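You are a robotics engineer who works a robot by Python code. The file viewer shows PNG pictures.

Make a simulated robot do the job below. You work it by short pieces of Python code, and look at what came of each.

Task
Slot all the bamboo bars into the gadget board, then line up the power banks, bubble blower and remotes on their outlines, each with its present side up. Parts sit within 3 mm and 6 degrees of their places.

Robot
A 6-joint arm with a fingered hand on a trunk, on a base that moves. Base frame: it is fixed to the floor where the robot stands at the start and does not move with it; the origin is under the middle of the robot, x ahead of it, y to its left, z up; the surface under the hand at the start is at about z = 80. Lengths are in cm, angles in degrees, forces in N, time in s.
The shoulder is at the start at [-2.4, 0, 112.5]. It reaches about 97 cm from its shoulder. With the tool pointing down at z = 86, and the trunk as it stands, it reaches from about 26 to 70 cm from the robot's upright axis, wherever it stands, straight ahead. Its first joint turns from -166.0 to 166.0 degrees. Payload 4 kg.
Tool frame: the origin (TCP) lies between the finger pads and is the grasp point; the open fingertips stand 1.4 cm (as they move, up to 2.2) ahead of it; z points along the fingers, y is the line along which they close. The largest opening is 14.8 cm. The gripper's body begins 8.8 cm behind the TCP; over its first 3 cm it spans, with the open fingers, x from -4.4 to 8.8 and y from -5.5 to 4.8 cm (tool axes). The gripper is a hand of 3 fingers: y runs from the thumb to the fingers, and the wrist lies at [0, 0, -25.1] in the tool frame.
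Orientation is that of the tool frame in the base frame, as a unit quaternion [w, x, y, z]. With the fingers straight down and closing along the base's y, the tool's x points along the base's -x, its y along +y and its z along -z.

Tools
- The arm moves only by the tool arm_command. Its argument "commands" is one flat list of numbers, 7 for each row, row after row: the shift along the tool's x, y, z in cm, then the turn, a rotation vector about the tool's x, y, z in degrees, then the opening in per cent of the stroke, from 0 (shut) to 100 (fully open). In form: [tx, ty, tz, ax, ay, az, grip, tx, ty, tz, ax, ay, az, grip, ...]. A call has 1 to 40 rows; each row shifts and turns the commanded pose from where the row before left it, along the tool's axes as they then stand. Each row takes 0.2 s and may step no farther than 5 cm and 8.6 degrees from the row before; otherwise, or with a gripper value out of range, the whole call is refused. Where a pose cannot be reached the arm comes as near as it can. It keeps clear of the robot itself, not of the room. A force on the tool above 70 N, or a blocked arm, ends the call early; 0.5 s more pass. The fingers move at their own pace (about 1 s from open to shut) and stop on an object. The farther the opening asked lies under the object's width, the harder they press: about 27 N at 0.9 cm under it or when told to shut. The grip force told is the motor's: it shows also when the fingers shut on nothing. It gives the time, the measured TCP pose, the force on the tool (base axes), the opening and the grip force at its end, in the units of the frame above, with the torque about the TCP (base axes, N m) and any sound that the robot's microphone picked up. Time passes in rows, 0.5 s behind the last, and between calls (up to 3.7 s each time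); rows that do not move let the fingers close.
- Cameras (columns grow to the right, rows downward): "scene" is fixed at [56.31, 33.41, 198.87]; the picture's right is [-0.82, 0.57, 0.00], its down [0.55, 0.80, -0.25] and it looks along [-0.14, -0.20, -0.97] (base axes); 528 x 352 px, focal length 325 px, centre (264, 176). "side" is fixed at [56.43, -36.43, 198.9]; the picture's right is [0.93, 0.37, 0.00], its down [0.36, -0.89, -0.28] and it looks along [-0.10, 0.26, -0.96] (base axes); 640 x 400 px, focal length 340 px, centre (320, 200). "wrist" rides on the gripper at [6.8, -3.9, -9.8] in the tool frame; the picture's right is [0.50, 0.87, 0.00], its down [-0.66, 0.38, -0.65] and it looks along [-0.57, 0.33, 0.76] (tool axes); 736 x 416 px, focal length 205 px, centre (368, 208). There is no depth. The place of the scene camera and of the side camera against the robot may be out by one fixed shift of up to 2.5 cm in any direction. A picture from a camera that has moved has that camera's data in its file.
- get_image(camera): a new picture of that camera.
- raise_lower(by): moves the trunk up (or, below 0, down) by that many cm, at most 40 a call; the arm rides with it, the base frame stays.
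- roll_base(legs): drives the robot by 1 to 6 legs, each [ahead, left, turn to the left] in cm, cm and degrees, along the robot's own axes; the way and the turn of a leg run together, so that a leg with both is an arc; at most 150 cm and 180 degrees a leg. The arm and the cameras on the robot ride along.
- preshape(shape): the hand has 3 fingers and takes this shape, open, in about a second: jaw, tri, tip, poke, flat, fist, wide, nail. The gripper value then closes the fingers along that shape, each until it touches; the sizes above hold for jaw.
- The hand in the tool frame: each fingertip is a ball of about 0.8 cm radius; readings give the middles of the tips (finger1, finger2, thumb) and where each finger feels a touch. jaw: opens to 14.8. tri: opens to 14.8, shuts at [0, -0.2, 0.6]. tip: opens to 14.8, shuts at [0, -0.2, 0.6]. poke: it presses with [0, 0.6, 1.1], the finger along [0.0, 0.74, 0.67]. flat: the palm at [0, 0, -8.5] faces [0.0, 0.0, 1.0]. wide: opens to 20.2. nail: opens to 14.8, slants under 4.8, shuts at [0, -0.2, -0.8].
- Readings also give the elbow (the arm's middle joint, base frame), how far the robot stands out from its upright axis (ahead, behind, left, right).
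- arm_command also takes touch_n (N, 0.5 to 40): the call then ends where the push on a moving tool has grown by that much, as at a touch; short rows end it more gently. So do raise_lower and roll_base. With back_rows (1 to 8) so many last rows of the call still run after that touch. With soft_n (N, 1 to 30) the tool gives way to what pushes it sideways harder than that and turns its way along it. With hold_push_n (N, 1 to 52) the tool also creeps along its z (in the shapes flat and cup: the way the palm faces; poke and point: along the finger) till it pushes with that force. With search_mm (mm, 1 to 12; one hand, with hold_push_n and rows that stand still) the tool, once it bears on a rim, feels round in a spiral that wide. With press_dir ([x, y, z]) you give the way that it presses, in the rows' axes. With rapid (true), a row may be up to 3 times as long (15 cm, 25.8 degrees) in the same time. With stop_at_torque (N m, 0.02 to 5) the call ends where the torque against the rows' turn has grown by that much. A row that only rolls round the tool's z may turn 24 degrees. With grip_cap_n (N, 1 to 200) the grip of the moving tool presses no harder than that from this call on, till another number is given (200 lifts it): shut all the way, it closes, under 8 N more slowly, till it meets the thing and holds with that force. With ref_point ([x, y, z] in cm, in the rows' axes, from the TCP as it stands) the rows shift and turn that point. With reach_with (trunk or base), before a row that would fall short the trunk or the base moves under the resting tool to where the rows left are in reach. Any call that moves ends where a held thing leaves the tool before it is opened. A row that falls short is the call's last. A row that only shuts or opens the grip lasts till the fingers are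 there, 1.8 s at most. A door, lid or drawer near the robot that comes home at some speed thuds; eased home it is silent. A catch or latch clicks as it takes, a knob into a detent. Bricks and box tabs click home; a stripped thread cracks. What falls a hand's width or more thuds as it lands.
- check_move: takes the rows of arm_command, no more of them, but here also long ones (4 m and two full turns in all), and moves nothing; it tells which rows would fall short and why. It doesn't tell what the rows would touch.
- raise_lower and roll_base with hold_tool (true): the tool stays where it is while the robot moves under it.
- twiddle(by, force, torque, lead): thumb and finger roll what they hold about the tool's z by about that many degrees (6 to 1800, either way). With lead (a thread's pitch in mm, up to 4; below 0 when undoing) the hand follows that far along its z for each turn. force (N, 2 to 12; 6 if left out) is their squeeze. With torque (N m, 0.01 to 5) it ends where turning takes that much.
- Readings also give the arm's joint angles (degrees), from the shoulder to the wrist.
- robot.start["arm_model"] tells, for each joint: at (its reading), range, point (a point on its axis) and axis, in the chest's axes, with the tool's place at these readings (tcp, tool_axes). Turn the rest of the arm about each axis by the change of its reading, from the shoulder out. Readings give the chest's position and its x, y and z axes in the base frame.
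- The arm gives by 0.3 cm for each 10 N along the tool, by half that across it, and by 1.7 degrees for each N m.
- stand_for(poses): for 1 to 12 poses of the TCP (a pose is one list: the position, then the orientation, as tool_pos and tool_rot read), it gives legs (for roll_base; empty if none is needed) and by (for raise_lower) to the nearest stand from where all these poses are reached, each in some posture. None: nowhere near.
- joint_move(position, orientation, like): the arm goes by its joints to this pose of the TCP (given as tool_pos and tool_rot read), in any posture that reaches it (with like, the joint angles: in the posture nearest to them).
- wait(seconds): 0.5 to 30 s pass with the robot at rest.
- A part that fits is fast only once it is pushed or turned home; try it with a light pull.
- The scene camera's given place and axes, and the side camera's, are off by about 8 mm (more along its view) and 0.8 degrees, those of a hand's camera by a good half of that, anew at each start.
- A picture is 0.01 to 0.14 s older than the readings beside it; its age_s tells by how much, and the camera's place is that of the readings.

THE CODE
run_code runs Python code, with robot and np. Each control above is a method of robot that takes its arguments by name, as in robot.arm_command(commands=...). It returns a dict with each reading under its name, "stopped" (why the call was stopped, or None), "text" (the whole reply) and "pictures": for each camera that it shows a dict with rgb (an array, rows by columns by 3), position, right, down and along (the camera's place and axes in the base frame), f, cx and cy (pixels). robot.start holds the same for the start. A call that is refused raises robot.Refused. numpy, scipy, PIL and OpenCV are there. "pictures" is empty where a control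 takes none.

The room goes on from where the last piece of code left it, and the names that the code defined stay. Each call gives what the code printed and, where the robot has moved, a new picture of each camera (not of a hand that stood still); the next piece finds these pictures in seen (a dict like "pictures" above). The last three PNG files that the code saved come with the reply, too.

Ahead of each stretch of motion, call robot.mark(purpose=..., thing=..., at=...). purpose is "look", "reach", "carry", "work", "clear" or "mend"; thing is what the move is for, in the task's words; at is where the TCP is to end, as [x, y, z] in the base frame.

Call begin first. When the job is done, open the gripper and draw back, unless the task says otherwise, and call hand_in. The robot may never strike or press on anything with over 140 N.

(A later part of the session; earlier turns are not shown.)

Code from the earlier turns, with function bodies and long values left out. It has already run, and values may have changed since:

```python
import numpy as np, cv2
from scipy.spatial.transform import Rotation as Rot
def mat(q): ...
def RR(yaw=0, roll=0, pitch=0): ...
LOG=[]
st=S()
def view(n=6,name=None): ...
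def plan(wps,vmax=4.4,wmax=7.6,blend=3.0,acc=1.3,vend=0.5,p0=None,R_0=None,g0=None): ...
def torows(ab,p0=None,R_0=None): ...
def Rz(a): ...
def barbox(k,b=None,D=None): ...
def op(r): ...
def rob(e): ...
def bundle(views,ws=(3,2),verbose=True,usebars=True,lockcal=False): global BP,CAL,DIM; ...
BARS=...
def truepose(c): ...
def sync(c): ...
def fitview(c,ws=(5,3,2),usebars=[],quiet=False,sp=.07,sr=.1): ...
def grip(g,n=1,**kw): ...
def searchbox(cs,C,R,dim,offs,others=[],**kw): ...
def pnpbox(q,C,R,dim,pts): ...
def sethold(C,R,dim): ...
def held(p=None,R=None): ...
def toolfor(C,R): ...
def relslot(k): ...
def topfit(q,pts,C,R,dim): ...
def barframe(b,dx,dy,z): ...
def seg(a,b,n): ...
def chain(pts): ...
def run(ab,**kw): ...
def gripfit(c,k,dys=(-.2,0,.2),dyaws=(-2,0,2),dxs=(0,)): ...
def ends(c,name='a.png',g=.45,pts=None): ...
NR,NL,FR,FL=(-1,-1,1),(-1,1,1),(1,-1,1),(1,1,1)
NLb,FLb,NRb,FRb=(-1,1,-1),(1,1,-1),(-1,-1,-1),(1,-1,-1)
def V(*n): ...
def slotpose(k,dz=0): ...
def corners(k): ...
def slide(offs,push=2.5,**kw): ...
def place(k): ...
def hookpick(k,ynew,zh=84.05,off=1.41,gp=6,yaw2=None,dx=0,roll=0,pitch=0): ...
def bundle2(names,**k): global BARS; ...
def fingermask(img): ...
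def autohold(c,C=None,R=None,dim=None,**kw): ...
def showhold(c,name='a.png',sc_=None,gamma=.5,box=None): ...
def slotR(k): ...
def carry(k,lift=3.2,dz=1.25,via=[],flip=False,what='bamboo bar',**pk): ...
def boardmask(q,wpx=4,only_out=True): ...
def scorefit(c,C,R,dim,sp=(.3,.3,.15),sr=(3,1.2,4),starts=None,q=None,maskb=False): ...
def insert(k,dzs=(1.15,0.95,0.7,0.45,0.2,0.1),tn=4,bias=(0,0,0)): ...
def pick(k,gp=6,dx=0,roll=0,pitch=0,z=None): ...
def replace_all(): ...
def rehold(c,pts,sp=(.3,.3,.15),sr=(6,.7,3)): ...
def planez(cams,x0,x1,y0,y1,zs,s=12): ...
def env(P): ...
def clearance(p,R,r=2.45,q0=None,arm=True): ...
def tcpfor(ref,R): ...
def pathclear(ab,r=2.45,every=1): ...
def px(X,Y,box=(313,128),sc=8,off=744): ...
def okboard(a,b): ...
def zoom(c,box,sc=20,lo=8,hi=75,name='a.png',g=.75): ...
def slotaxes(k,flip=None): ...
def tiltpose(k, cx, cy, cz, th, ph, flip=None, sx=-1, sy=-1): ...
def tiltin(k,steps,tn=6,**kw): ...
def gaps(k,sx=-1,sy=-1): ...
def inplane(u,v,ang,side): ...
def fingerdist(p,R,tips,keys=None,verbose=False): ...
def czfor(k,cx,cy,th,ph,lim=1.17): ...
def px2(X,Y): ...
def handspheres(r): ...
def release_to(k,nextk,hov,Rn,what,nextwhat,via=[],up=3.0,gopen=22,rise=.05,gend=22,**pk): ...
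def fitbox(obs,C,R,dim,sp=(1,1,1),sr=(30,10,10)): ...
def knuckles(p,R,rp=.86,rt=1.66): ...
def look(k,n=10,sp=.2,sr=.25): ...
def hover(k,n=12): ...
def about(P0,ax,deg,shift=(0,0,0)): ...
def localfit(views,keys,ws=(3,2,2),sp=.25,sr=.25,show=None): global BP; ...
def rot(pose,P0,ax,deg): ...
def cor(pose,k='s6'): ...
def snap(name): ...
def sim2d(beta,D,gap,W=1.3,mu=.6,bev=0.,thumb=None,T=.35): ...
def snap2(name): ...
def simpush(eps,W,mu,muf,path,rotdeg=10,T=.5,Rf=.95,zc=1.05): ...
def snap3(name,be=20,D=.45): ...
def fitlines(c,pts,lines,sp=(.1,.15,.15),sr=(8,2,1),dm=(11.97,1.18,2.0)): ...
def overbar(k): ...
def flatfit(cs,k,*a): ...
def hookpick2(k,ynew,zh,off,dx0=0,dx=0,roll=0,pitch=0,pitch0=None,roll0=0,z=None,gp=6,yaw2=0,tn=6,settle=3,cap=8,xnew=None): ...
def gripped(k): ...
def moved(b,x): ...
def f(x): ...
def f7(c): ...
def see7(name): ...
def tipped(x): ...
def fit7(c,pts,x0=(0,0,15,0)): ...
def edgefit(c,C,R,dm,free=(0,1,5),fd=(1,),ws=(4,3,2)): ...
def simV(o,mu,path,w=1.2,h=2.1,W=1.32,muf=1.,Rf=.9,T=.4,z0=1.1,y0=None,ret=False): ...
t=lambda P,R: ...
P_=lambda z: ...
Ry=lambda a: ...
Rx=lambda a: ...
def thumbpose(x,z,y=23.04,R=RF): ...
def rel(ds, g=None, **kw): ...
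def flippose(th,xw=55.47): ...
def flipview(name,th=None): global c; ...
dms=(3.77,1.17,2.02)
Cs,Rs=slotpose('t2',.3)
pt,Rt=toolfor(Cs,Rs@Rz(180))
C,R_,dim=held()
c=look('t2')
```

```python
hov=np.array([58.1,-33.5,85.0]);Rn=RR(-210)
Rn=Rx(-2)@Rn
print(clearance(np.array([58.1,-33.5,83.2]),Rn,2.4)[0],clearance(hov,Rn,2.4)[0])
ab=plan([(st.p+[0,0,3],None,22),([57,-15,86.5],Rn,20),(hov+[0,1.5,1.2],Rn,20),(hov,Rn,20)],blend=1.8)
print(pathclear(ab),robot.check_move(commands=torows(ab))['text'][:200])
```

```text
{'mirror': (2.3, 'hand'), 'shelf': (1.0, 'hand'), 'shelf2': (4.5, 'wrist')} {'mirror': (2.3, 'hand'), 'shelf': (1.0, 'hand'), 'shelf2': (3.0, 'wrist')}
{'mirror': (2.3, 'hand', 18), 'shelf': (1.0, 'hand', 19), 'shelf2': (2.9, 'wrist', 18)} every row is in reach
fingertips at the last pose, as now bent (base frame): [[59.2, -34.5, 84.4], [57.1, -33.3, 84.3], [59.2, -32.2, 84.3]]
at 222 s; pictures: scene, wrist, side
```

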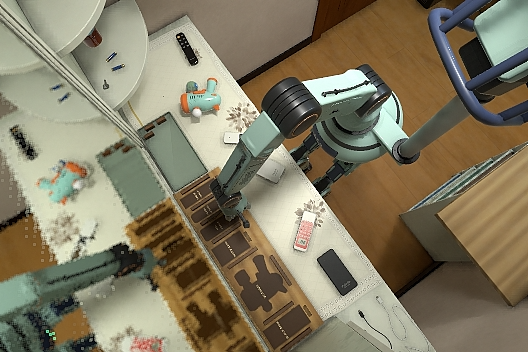

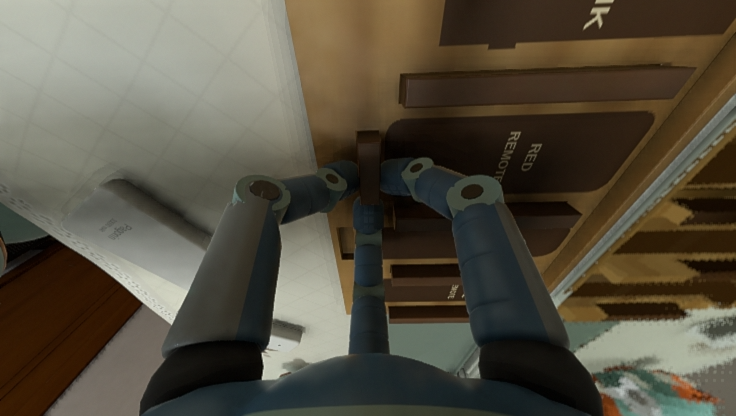

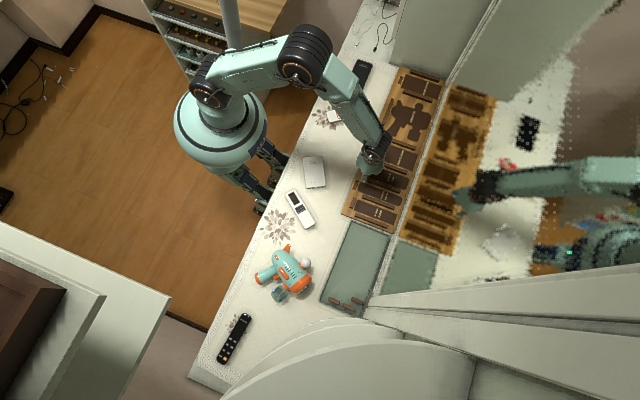

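```python
Rn=Rx(-4)@RR(-210)
r=release_to('t2','S4',hov,Rn,'short bamboo bar','short bamboo bar',via=[([57,-15,86.6],Rn,20)],gend=20,gopen=20,rise=.08)
c=overbar('S4')
```

```text
path {'mirror': (2.3, 'hand', 18), 'shelf': (1.0, 'hand', 18), 'shelf2': (2.8, 'wrist', 18)}
t 227.7 stop None | p [58.5, -33.29, 84.85] rv [ -1.6   5.  150.4] F [0.5, -0.4, -0.5] M [-0.01, -0.02, -0.02] gap 2.87 gf 0.1
    {'fingertips': [[1.91, 1.15, 0.56], [-2.02, 1.06, 0.54], [0.05, -2.35, 0.63]], 'joint angles': [37.3, 63.1, 0.0, 48.0, 1.8, 60.4, 81.8], "joints allow a turn about the tool's z of": [90.0, -250.0], 'robot x, y, heading': [6.33, 9.77, 0.0], 'chest position': [0.61, 10.1, 112.92]}
    rows 23 err [ 0.4   0.21 -0.15]
   view n 34 med 0.2 d [-0.04 -0.19 -0.15  0.12 -0.    0.02]
   pose [ 58.34 -33.4   84.73] [ -1.43   4.85 150.43]
   S4 [ 59.28 -33.74  -0.64] 21 0.2
[[59.43, -35.38, 84.3], [56.06, -33.37, 84.18], [59.54, -31.43, 83.97]]
at 228 s; pictures: scene, wrist, side, a.png
```

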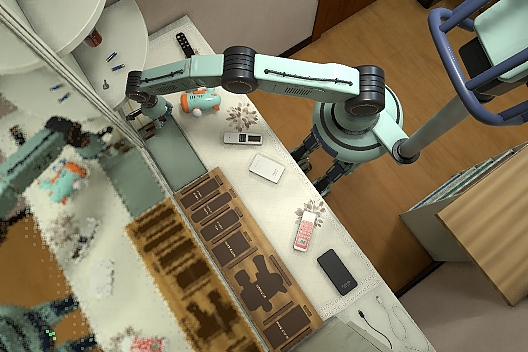

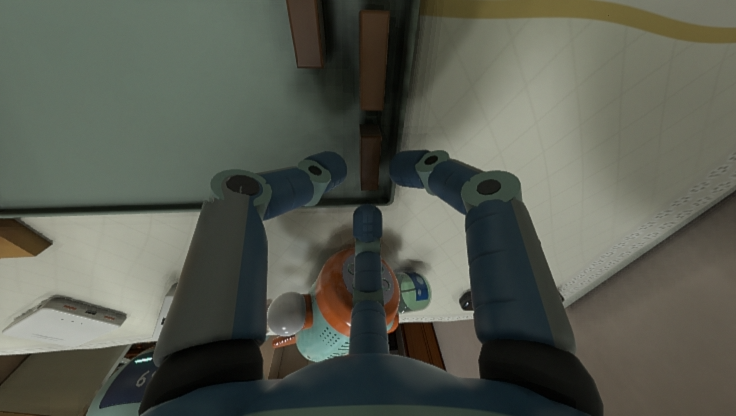

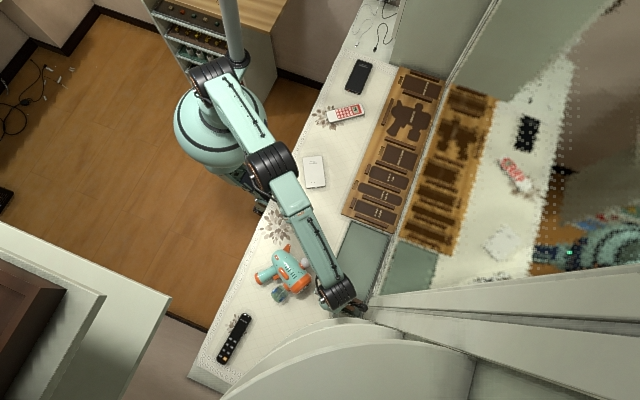

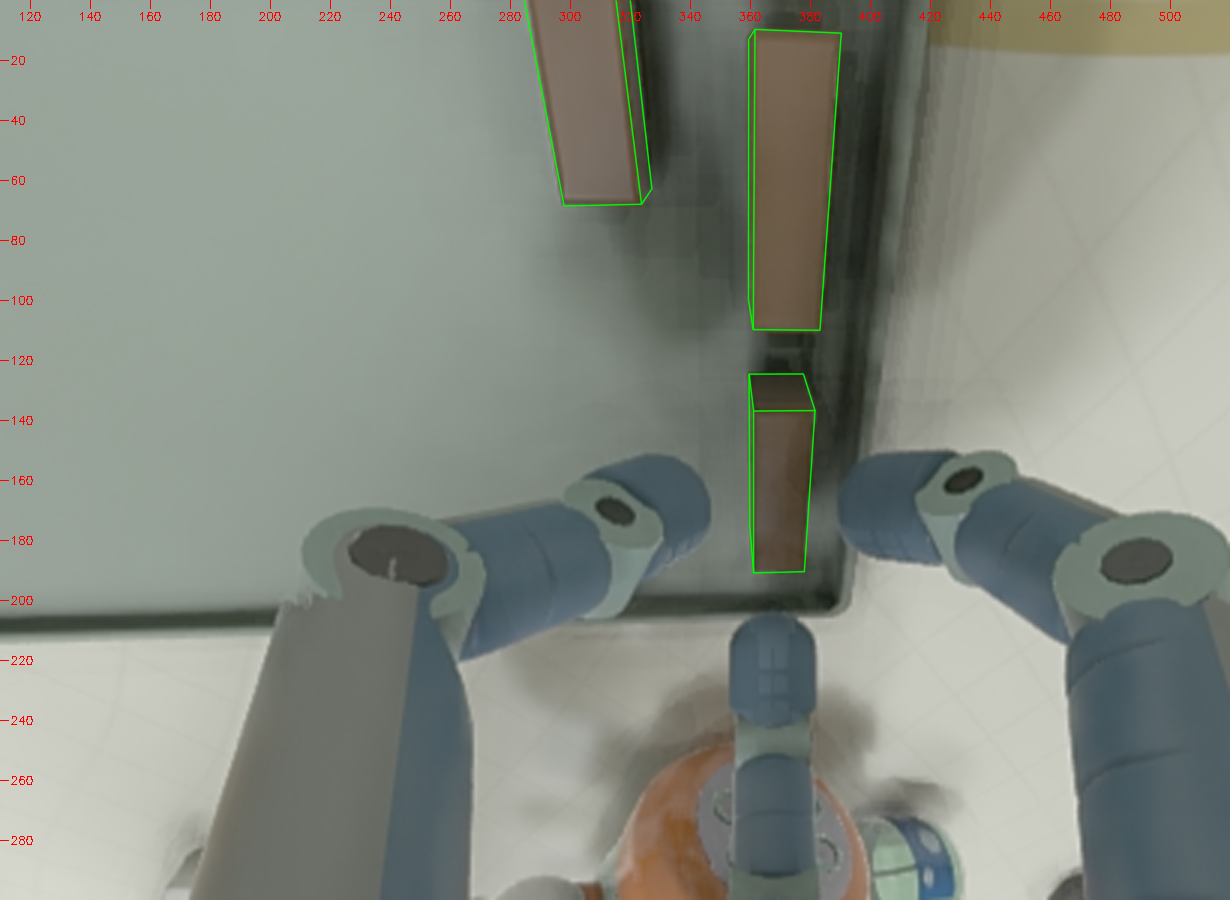

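```python
b=BARS['S4'];R1=Rx(-4)@RR(-210+b[2])
ab=chain([([58.2,-33.55,84.0],R1,20,2),([58.2,-33.55,83.3],R1,20,3),(None,None,20,1),([58.15,-33.55,83.2],None,12,2),(None,None,6,1),(None,None,6,2)])
r=run(ab,touch_n=4,grip_cap_n=7)
c=view(8,'gripS4');c['held']=[barbox('S4')];fitview(c,ws=(7,5,3,2),usebars=['S5','S3'],sp=.2,sr=.2);sync(c)
C,R_,dim=barbox('S4');sethold(C+[.1,.2,0],R_@Rz(180),dms);showhold(c,sc_=8.);print([(st.p+st.R@t).round(2).tolist() for t in c['tips']])
```

```text
t 231.2 stop None | p [58.23, -33.49, 83.42] rv [ -1.2   5.4 148.9] F [0.2, 0.2, -0.1] M [0.02, -0.02, 0.04] gap 1.87 gf 7.2
    {'mean force': [0.09, -0.12, -0.08], 'fingertips': [[1.1, 0.71, 0.38], [-0.98, 0.54, 0.35], [0.07, -1.48, 0.4]], 'touch': [[0.87, 0.22, 0.38], [-0.41, 0.25, 0.46], [0.3, -0.85, 0.43]], 'joint angles': [37.3, 64.6, 0.0, 47.6, 1.4, 59.4, 83.3], "joints allow a turn about the tool's z of": [90.0, -250.0], 'robot x, y, heading': [6.33, 9.77, 0.0], 'chest position': [0.61, 10.1, 112.92]}
    rows 11 err [0.08 0.06 0.22]
   view n 28 med 0.31 d [-0.   -0.15 -0.14  0.06 -0.03  0.03]
   pose [ 58.18 -33.58  83.23] [ -1.29   5.25 149.04]
[[58.76, -34.78, 82.93], [57.07, -33.57, 82.88], [59.0, -32.38, 82.74]]
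at 231 s; pictures: scene, wrist, side, a.png
```

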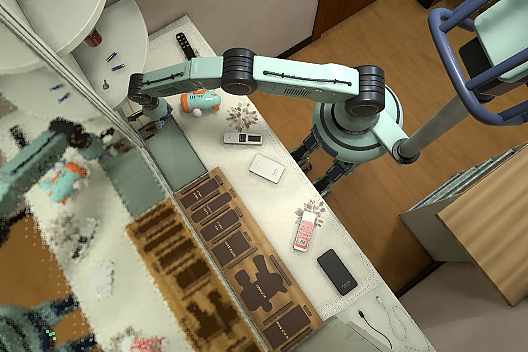

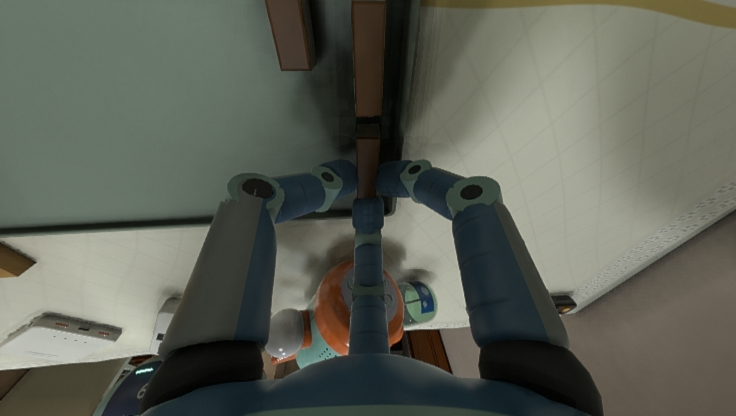

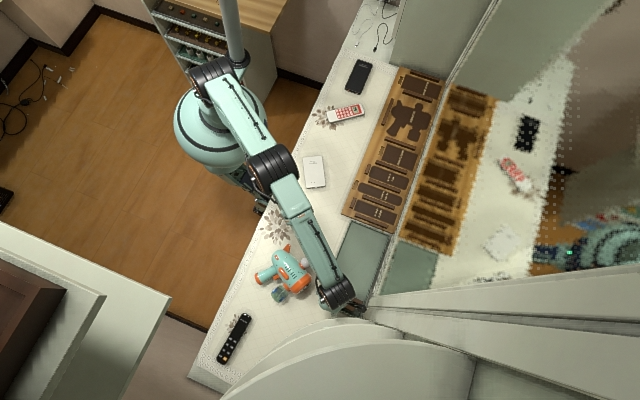

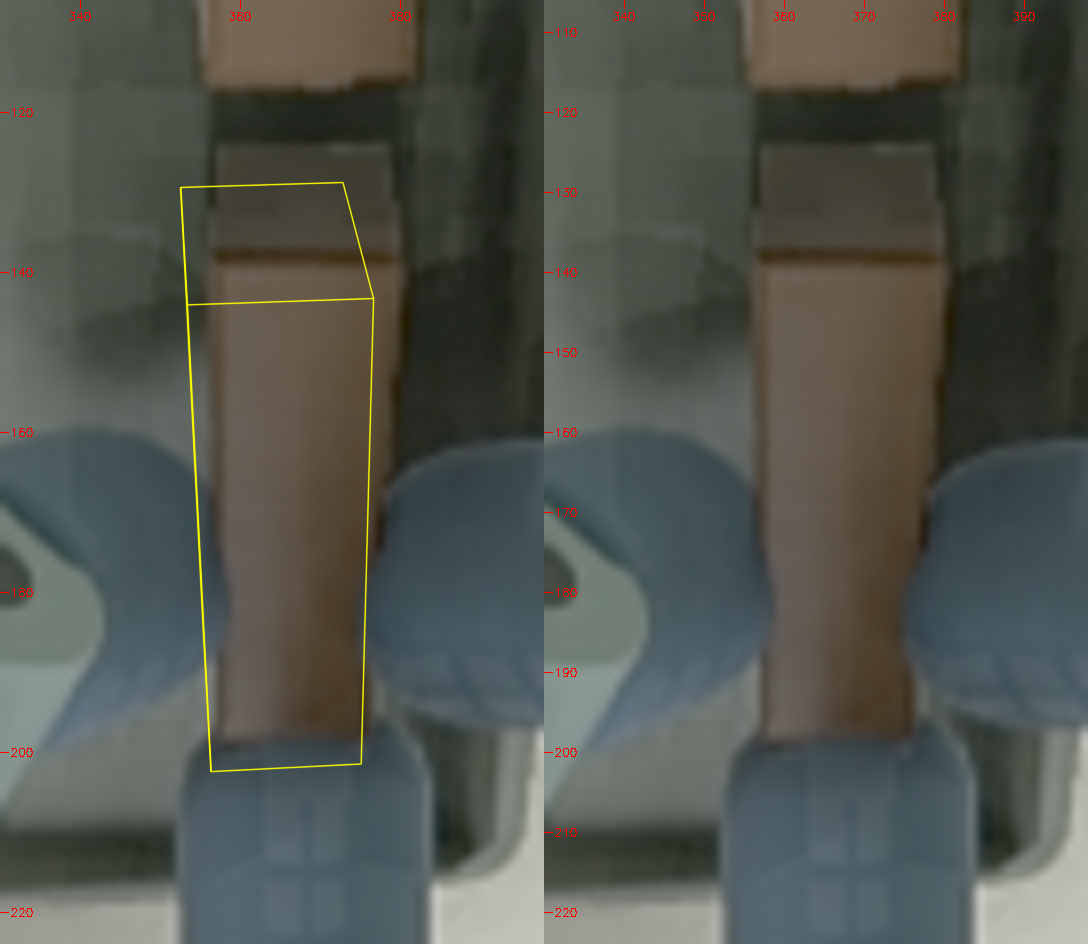

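```python
del BARS['S4']
robot.mark(purpose='carry',thing='short bamboo bar',at=[51.8,5.5,83.3])
r=rel([(0,0,.3),(0,.1,.8),(0,.5,1.6),(-.1,1.6,2.4),(-.3,3.2,3.0),(-.4,4.0,3.2)])
c=view(12,'liftS4');c['held']=[held()];fitview(c,ws=(7,5,3,2),usebars=list(BARS),sp=.2,sr=.2);sync(c)
showhold(c,sc_=8.)
```

```text
t 232.8 stop None | p [57.86, -29.68, 86.43] rv [ -1.4   5.4 149. ] F [0.5, -0.1, -0.6] M [0.04, -0.03, 0.01] gap 1.91 gf 7.3
    {'fingertips': [[1.06, 0.6, 0.33], [-0.92, 0.64, 0.25], [0.07, -1.48, 0.4]], 'touch': [[0.81, 0.15, 0.44], [-0.36, 0.18, 0.42], [0.26, -1.04, 0.39]], 'joint angles': [35.0, 56.0, 0.0, 59.9, 1.0, 55.6, 85.7], "joints allow a turn about the tool's z of": [80.0, -250.0], 'robot x, y, heading': [6.33, 9.77, 0.0], 'chest position': [0.61, 10.09, 112.92]}
    rows 6 err [ 0.08 -0.1   0.  ]
   view n 32 med 0.26 d [-0.01  0.02  0.28  0.06 -0.09  0.04]
   pose [ 57.88 -29.53  86.69] [ -1.45   5.28 149.12]
at 233 s; pictures: scene, wrist, side, a.png
```

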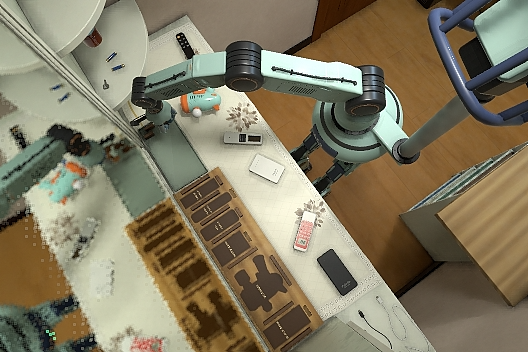

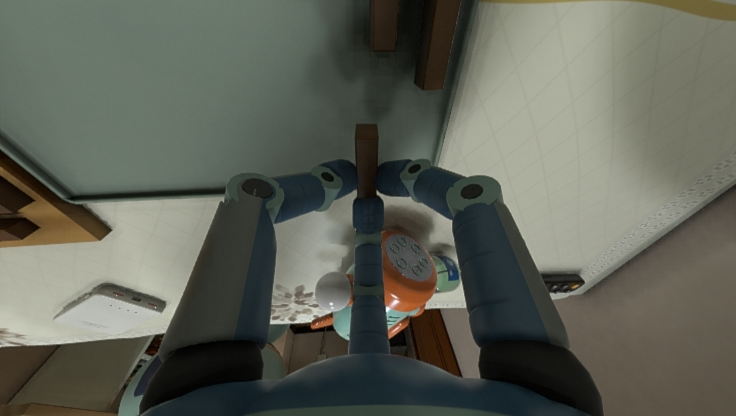

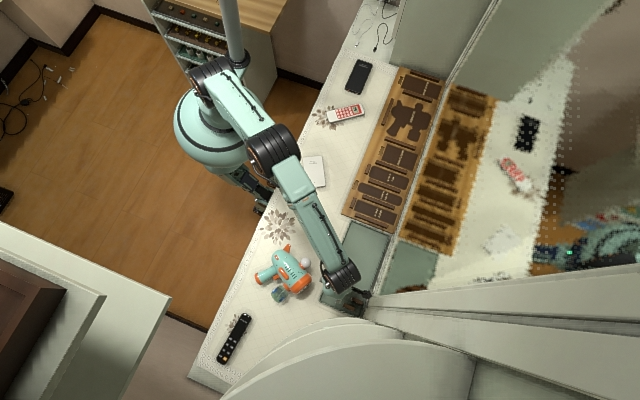

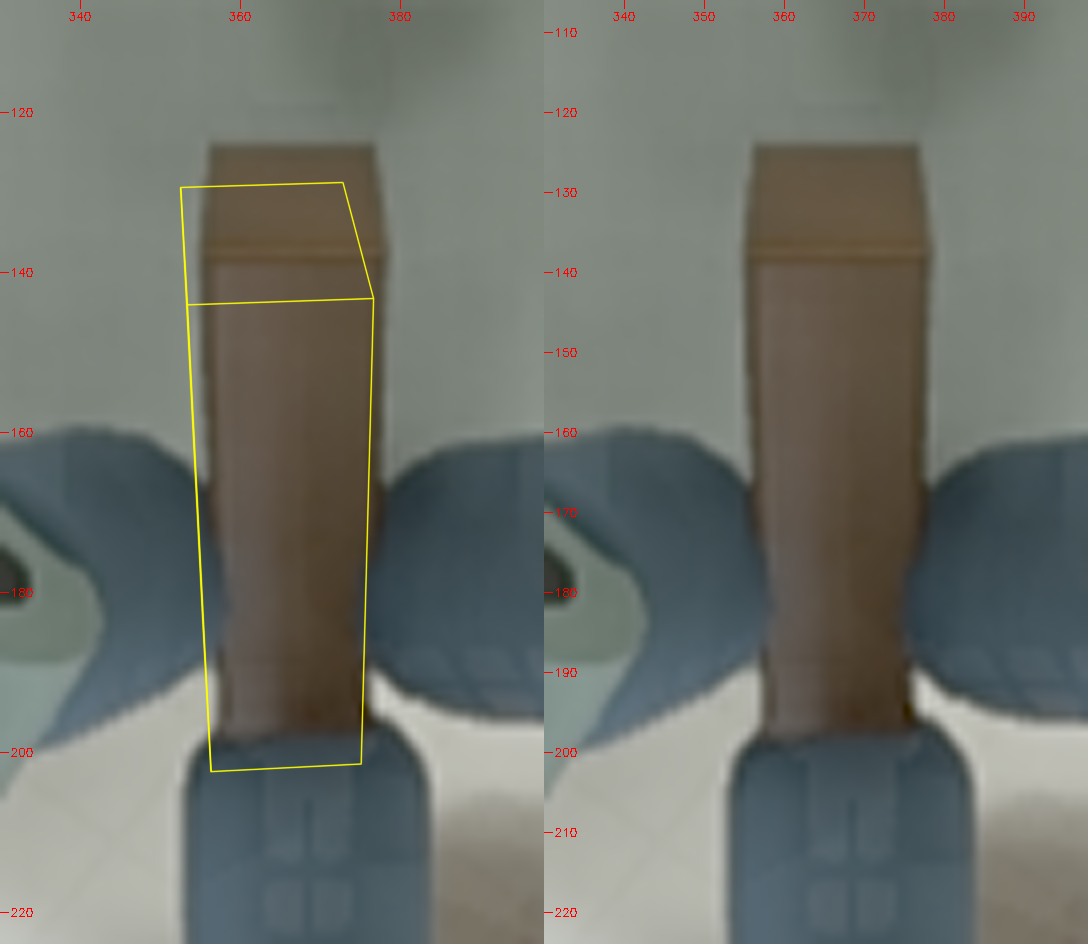

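```python
fitlines(c,[(NRb,(356.3,124)),(NLb,(376.8,124)),(NR,(355,137.6)),(NL,(378.5,137.6)),(FR,(357.4,199.3)),(FL,(376.3,198.9))],[],sp=(.5,.3,.1),sr=(8,8,8),dm=dms)
C,R_,_=held();print((C-st.p).round(2),Rot.from_matrix(R_@Rz(180)).as_rotvec(degrees=True).round(1),[(R_.T@(st.p+st.R@t-C)).round(2).tolist() for t in c['tips']])
def unsync(off=(.25,.17,.03)): st.p=np.array(st.r['tool_pos'])-off;st.R=mat(st.r['tool_rot'])
unsync()
Cs,Rs=slotpose('t1',.3);pt,Rt=toolfor(Cs,Rs@Rz(180));print(pt,fingerdist(pt,Rt,c['tips']),[round(float((pt+Rt@t)[2]),2) for t in c['tips']])
c=carry('t1',lift=0.1,dz=1.3,flip=True,what='short bamboo bar')
```

```text
res [-0.1  0.2  0.   0.2 -0.2  0.   0.2 -0.  -0.2 -0.4  0.2 -0.1]
[ 1.5  -0.09 -1.41] [-3.8  1.  -0.9] [[0.9, 1.07, 1.07], [2.64, 0.12, 1.11], [0.72, -1.22, 0.99]]
[51.82488963  5.20302463 83.54590889] [(3.07, 's1', 5), (1.86, 't0', 9), (4.85, 't0', 0)] [83.23, 83.28, 83.15]
t 236.7 stop None | p [52.1, 5.55, 84.67] rv [   1.1    1.1 -119.8] F [0.3, 0.4, -0.7] M [-0.02, 0.02, 0.02] gap 1.93 gf 2.9
    {'fingertips': [[1.1, 0.73, 0.43], [-1.12, 0.71, 0.41], [0.07, -1.48, 0.4]], 'touch': [[0.91, 0.1, 0.35], None, [0.38, -1.07, 0.46]], 'joint angles': [5.9, 34.7, 0.0, 107.7, 4.1, 29.9, 20.4], "joints allow a turn about the tool's z of": [150.0, -190.0], 'robot x, y, heading': [6.33, 9.77, 0.0], 'chest position': [0.61, 10.1, 112.92]}
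    rows 17 err [0.28 0.35 0.12] [ 0.23 -0.09  0.13]
   view n 67 med 0.08 d [-0.22 -0.18 -0.02 -0.1   0.12  0.02]
   pose [51.8   5.45 84.6 ] [   0.95    1.08 -119.75]
   bar in slot axes [-0.25 -0.03  1.36] [-0.   0.1  0.2]
   corners (x,y,z in slot; walls at 1.95, .65) [[-2.15, -0.64, 0.58], [-2.15, 0.56, 0.57], [1.65, -0.62, 0.57], [1.65, 0.58, 0.56]]
at 237 s; pictures: scene, wrist, side, a.png
```

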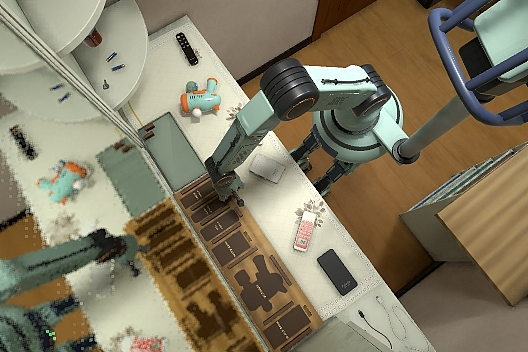

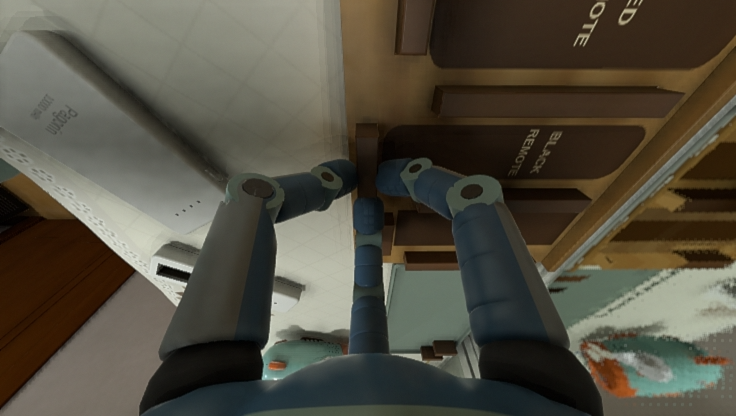

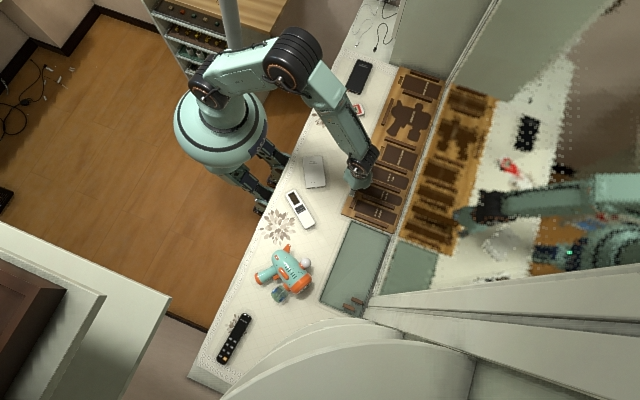

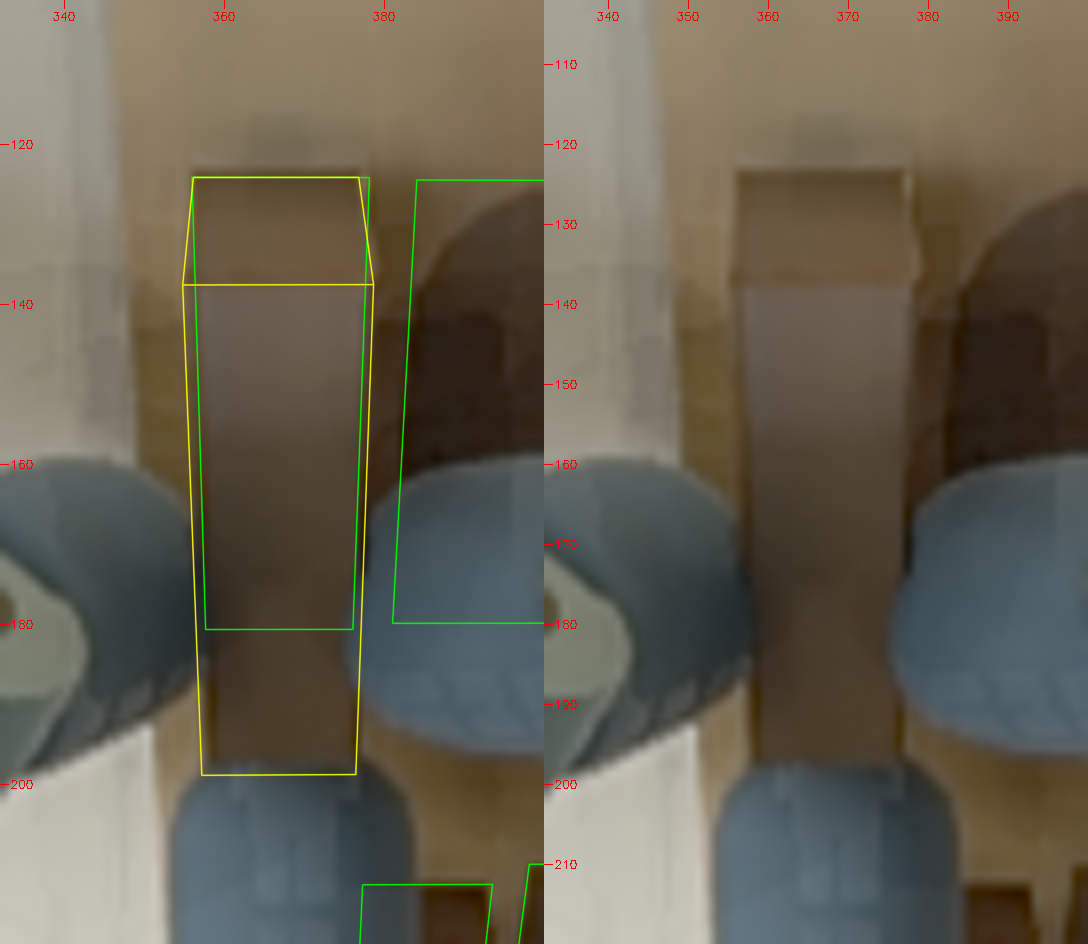

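```python
C,R_,dim=held();sethold(C+[0,.03,-.03],R_,dim)
c=insert('t1',dzs=(1.25,1.05,.87,.68,.45,.2),tn=3,bias=(0,0,0))
```

```text
t 238.2 stop None | p [52.09, 5.31, 83.51] rv [   0.8    0.6 -120.1] F [0.1, 0.6, 0.1] M [-0.01, -0.01, 0.0] gap 1.96 gf 3.4
    {'fingertips': [[1.1, 0.73, 0.43], [-1.05, 0.63, 0.41], [0.07, -1.48, 0.4]], 'touch': [[0.89, 0.12, 0.44], None, [0.32, -0.95, 0.37]], 'joint angles': [6.0, 36.2, 0.0, 107.5, 3.4, 28.5, 21.1], "joints allow a turn about the tool's z of": [150.0, -190.0], 'robot x, y, heading': [6.33, 9.77, 0.0], 'chest position': [0.61, 10.1, 112.92]}
    rows 6 err [0.27 0.14 0.03]
   view n 66 med 0.07 d [-0.23 -0.19  0.01 -0.1   0.15 -0.04]
   pose [51.84  5.17 83.47] [   0.6     0.59 -120.04]
   bar in slot axes [0.02 0.01 0.18] [-0.1 -0.3 -0.1]
   tips z [83.05, 83.04, 83.07]
at 238 s; pictures: scene, wrist, side, a.png
```

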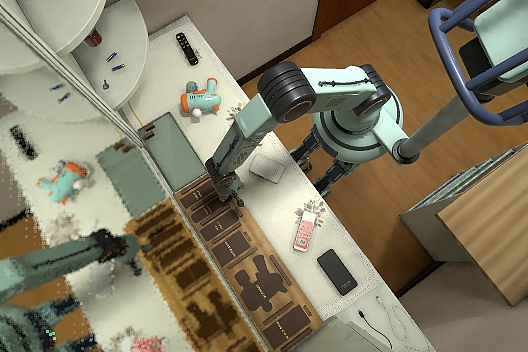

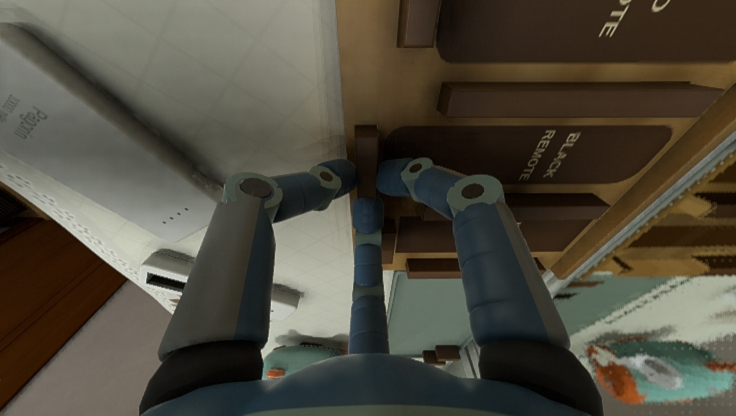

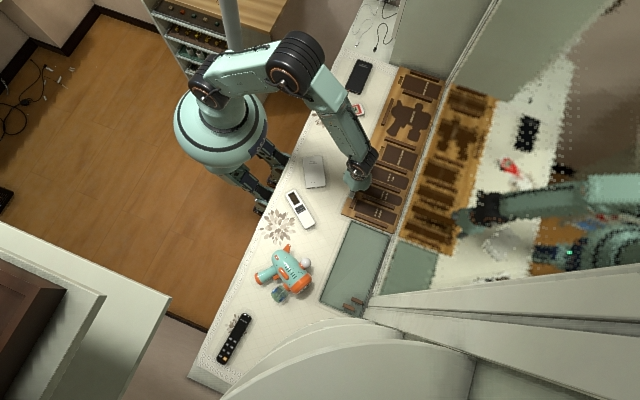

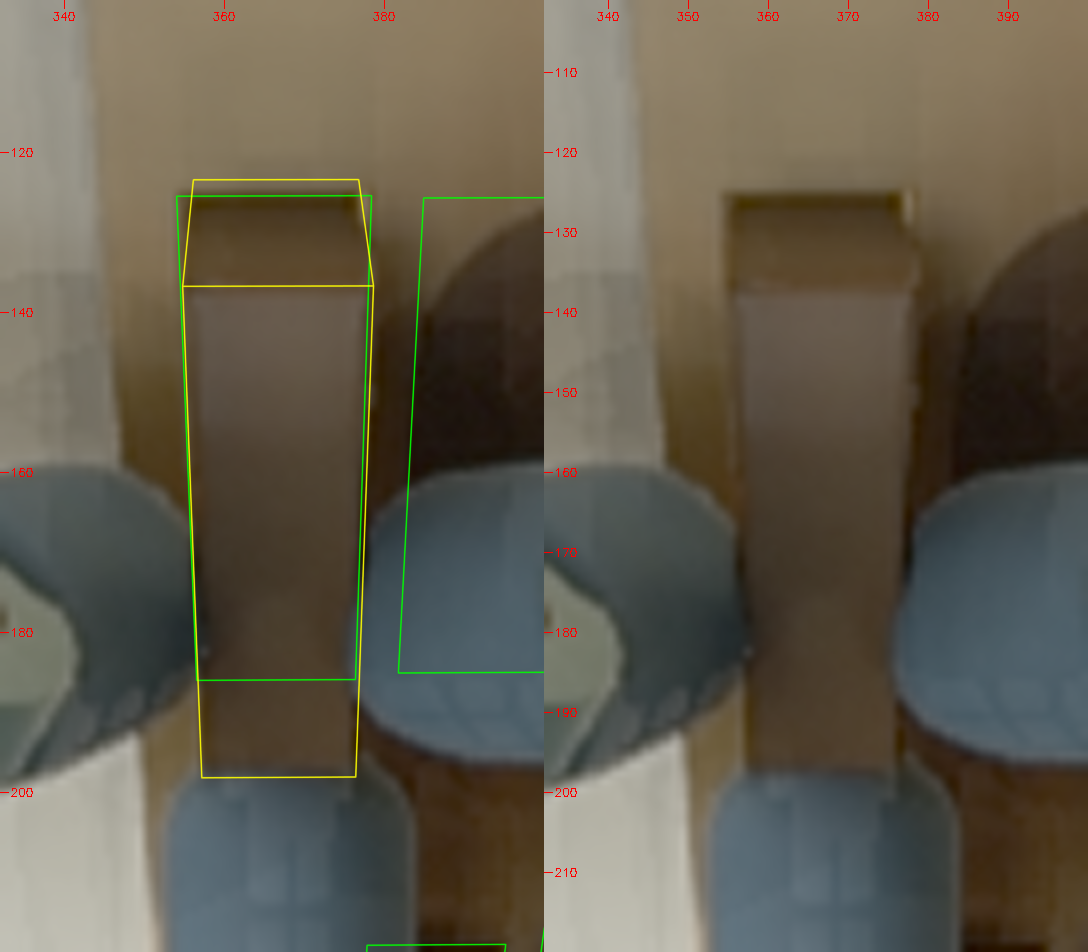

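```python
def fingerpts(p,R,r):
    out=[]
    dip=np.interp(r,[.85,1.7,2.45,5.9,8.2],[2.75,2.95,3.7,6.8,8.1]);pip=np.interp(r,[.85,1.7,2.45,5.9,8.2],[4.4,4.9,5.3,6.9,6.9])
    for a in np.radians([30,150,270]):
        e=np.array([np.cos(a),np.sin(a),0]);P=[np.r_[e*(r+.22)+[0,0,.74],.97],np.r_[e*dip+[0,0,-.95],1.1],np.r_[e*pip+[0,0,-3.7],1.38]]
        S_=np.concatenate([np.linspace(P[0],P[1],10),np.linspace(P[1],P[2],10)]);out.append((p+S_[:,:3]@R.T,S_[:,3]))
    return out
def boxdist(W,rad,box):
    C,Rb,dm=box;L=np.abs((W-C)@Rb)-np.array(dm)/2;return float((np.linalg.norm(np.clip(L,0,None),axis=1)-rad).min())
RIMR=(np.array([61.7,-35.5,81.0]),np.eye(3),(14,.4,1.2));RIMF=(np.array([68.55,-22,81.0]),np.eye(3),(.4,28,1.2))
v=[x for x in LOG if x['name']=='overS4'][-1]
print(BARS)
for yaw,X,Y,ro,pi in [(-82,62.5,-33.68,7,6),(-80,62.55,-33.68,7,6),(-78,62.65,-33.68,7,6),(-90,62.05,-33.68,7,6),(-82,62.4,-33.68,7,6)]:
    R_=Rx(-ro)@Ry(-pi)@RR(yaw);p=np.array([X,Y,83.2]);F=fingerpts(p,R_,2.13)
    print(yaw,X,{n:[round(boxdist(W,rad,bx),2) for W,rad in F] for n,bx in(('S3',barbox('S3')),('S5',barbox('S5')),('rim',RIMR))},clearance(p,R_,2.13)[0],round(np.linalg.norm(p-R_[:,2]*25.1-[3.6,10.1,112.5]),1),[W[0].round(2).tolist() for W,_ in F])
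```

```text
{'S3': [66.26, -30.88, 1.2], 'S5': [64.46, -33.8, -1.0]}
-82 62.5 {'S3': [-0.15, 3.14, 3.93], 'S5': [0.63, 0.25, 1.35], 'rim': [2.8, 0.28, 0.38]} {'mirror': (3.8, 'hand'), 'shelf': (1.0, 'hand'), 'shelf2': (5.3, 'wrist')} 69.6 [[63.45, -31.6, 82.3], [64.02, -35.59, 82.85], [60.26, -34.12, 82.27]]
-80 62.55 {'S3': [-0.11, 3.08, 3.92], 'S5': [0.66, 0.19, 1.28], 'rim': [2.82, 0.28, 0.32]} {'mirror': (3.6, 'hand'), 'shelf': (1.0, 'hand'), 'shelf2': (5.3, 'wrist')} 69.7 [[63.43, -31.57, 82.28], [64.13, -35.54, 82.85], [60.33, -34.2, 82.28]]
-78 62.65 {'S3': [-0.13, 3.01, 3.87], 'S5': [0.69, 0.14, 1.16], 'rim': [2.85, 0.28, 0.26]} {'mirror': (3.3, 'hand'), 'shelf': (1.0, 'hand'), 'shelf2': (5.2, 'wrist')} 69.7 [[63.45, -31.54, 82.27], [64.29, -35.48, 82.85], [60.44, -34.28, 82.29]]
-90 62.05 {'S3': [-0.03, 3.44, 4.18], 'S5': [0.49, 0.44, 1.82], 'rim': [2.67, 0.27, 0.66]} {'mirror': (4.5, 'hand'), 'shelf': (1.2, 'hand'), 'shelf2': (5.4, 'wrist')} 69.3 [[63.3, -31.73, 82.34], [63.3, -35.77, 82.84], [59.79, -33.8, 82.23]]
-82 62.4 {'S3': [-0.05, 3.15, 4.01], 'S5': [0.63, 0.25, 1.45], 'rim': [2.8, 0.28, 0.38]} {'mirror': (3.9, 'hand'), 'shelf': (1.1, 'hand'), 'shelf2': (5.3, 'wrist')} 69.5 [[63.35, -31.6, 82.3], [63.92, -35.59, 82.85], [60.16, -34.12, 82.27]]
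at 238 s; pictures: none, as the robot has not moved
```

```python
for yaw,X,Y,ro,pi,rr,z in [(-80,62.45,-33.75,7,6,2.0,83.2),(-82,62.4,-33.75,7,6,2.0,83.2),(-82,62.35,-33.75,7,6,2.0,83.2),(-80,62.4,-33.75,7,6,2.0,83.2)]:
    R_=Rx(-ro)@Ry(-pi)@RR(yaw);p=np.array([X,Y,z]);F=fingerpts(p,R_,rr)
    print(yaw,X,{n:[round(boxdist(W,rad,bx),2) for W,rad in F] for n,bx in(('S3',barbox('S3')),('S5',barbox('S5')),('rim',RIMR))})
Rn=Rx(-7)@Ry(-6)@RR(-81);hov=np.array([62.0,-33.5,85.1])
r=release_to('t1','S5',hov,Rn,'short bamboo bar','short bamboo bar',via=[([57,-15,86.8],Rn,17)],gend=17,gopen=19,rise=.05)
c=overbar('S5')
```

```text
-80 62.45 {'S3': [0.03, 3.06, 3.92], 'S5': [0.47, 0.17, 1.25], 'rim': [2.64, 0.25, 0.29]}
-82 62.4 {'S3': [0.0, 3.13, 3.93], 'S5': [0.44, 0.22, 1.32], 'rim': [2.61, 0.25, 0.34]}
-82 62.35 {'S3': [0.05, 3.13, 3.97], 'S5': [0.44, 0.22, 1.37], 'rim': [2.61, 0.25, 0.34]}
-80 62.4 {'S3': [0.08, 3.07, 3.96], 'S5': [0.47, 0.17, 1.3], 'rim': [2.64, 0.25, 0.29]}
   path {'mirror': (4.2, 'hand', 12), 'shelf': (0.4, 'hand', 12), 'shelf2': (3.3, 'wrist', 12)}
t 242.6 stop None | p [62.25, -33.3, 85.17] rv [ -1.5  -9.7 -80.6] F [-0.4, -0.1, -0.3] M [0.0, 0.03, -0.01] gap 2.48 gf 0.1
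    {'fingertips': [[1.78, 1.02, 0.56], [-1.76, 1.0, 0.57], [0.05, -2.18, 0.57]], 'joint angles': [35.9, 63.7, 0.0, 46.7, 2.9, 54.7, -46.1], "joints allow a turn about the tool's z of": [210.0, -120.0], 'robot x, y, heading': [6.33, 9.77, 0.0], 'chest position': [0.6, 10.1, 112.92]}
    rows 17 err [0.25 0.2  0.07]
   view n 3 med 0.24 d [-0.14 -0.24 -0.02 -0.02  0.01 -0.  ]
   pose [ 62.07 -33.58  85.08] [ -1.53  -9.77 -80.55]
   S5 [ 64.46 -33.83  -0.74] 23 0.17
[[62.86, -31.74, 84.37], [63.39, -35.21, 84.84], [59.98, -33.96, 84.33]]
at 243 s; pictures: scene, wrist, side, a.png
```

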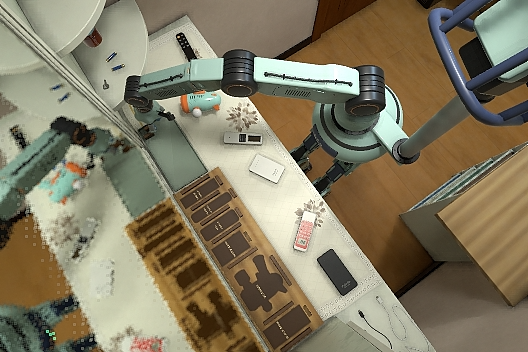

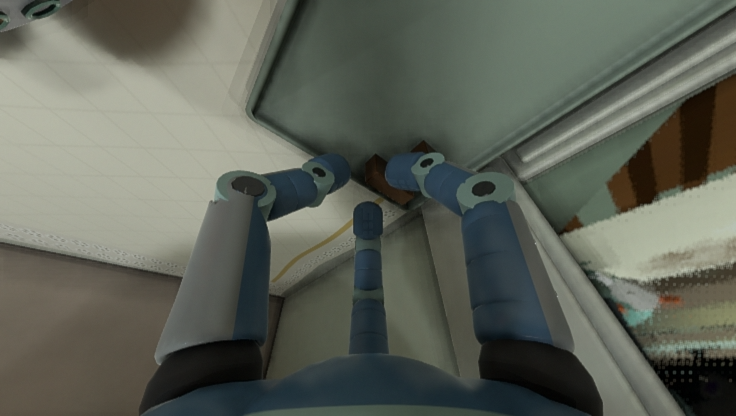

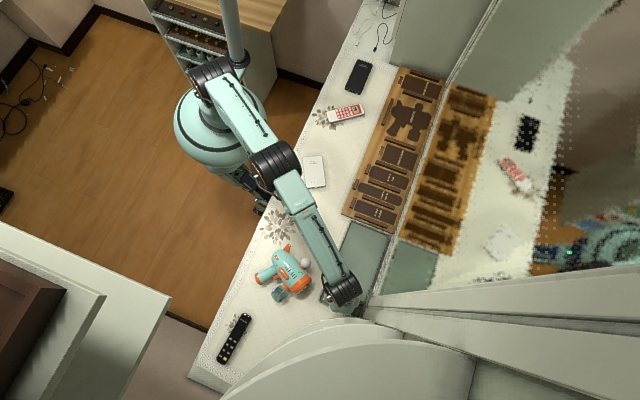

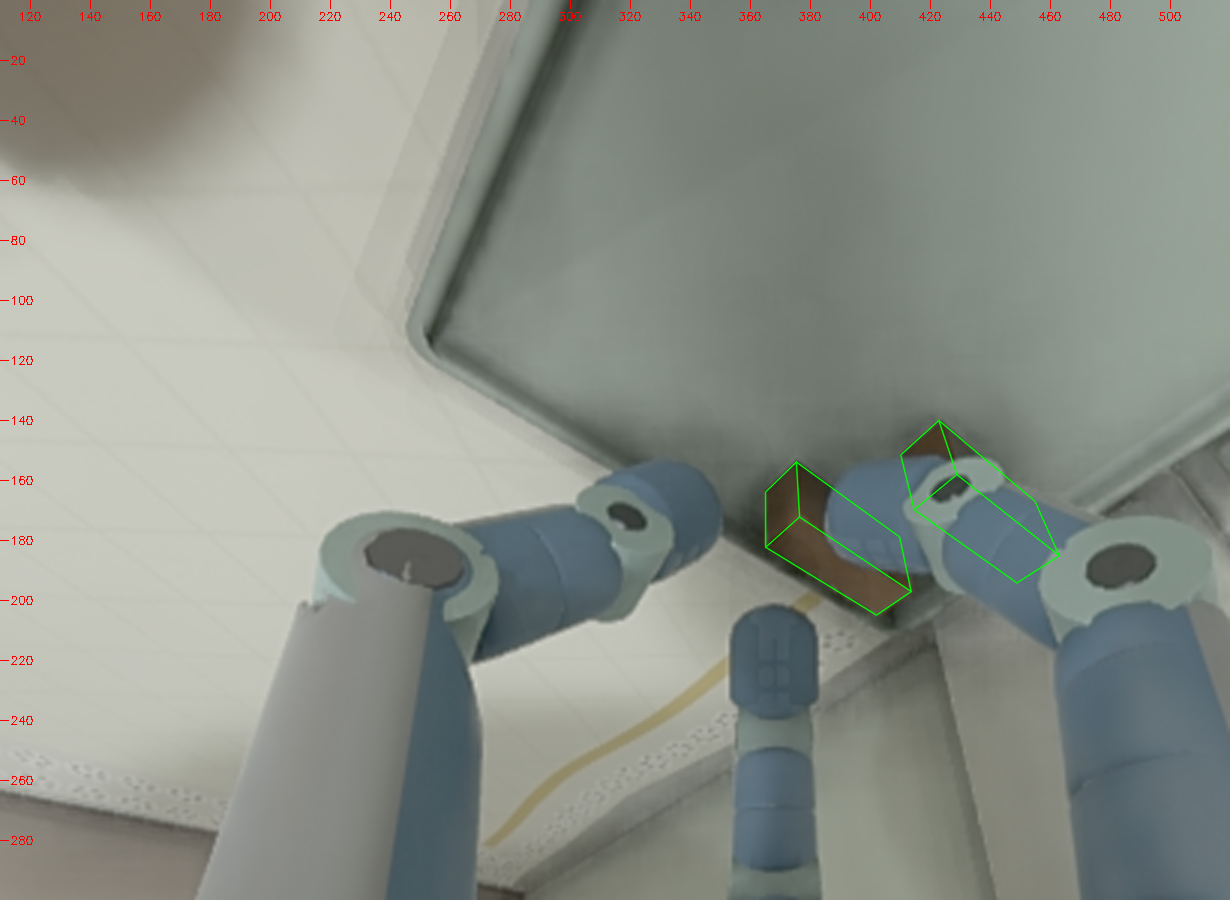

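```python
R1=Rx(-7)@Ry(-6)@RR(-81)
ab=chain([([62.25,-33.72,84.1],R1,17,2),([62.33,-33.75,83.2],R1,17,3),(None,None,17,1),([62.5,-33.75,83.15],None,11,2),([62.6,-33.72,83.1],None,3,2),(None,None,3,3)])
r=run(ab,touch_n=4,grip_cap_n=7)
c=view(8,'gripS5');c['held']=[barbox('S5')];fitview(c,ws=(7,5,3,2),usebars=['S3'],sp=.2,sr=.2);sync(c)
C,R_,dim=barbox('S5');sethold(C,R_,dms);showhold(c,sc_=8.);print([(st.p+st.R@t).round(2).tolist() for t in c['tips']])
```

```text
t 246.1 stop None | p [62.82, -33.53, 83.16] rv [ -1.2 -10.2 -80.6] F [0.3, 0.8, 0.1] M [0.0, 0.01, 0.01] gap 1.58 gf 6.9
    {'mean force': [0.1, 0.42, -0.21], 'fingertips': [[1.2, 0.36, 0.41], [-1.1, 0.41, 0.39], [0.01, -1.07, 0.27]], 'touch': [[0.73, 0.45, 0.47], [-0.61, 0.52, 0.37], [0.05, -0.46, 0.4]], 'joint angles': [35.6, 66.5, 0.0, 44.3, 2.8, 53.8, -45.8], "joints allow a turn about the tool's z of": [210.0, -120.0], 'robot x, y, heading': [6.33, 9.77, 0.0], 'chest position': [0.61, 10.1, 112.92]}
    rows 13 err [0.22 0.19 0.06]
   view n 0 med None d [0. 0. 0. 0. 0. 0.]
   pose [ 62.79 -33.52  83.11] [ -1.38 -10.21 -80.5 ]
[[63.0, -32.34, 82.57], [63.4, -34.58, 82.92], [61.77, -33.72, 82.75]]
at 246 s; pictures: scene, wrist, side, a.png
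```

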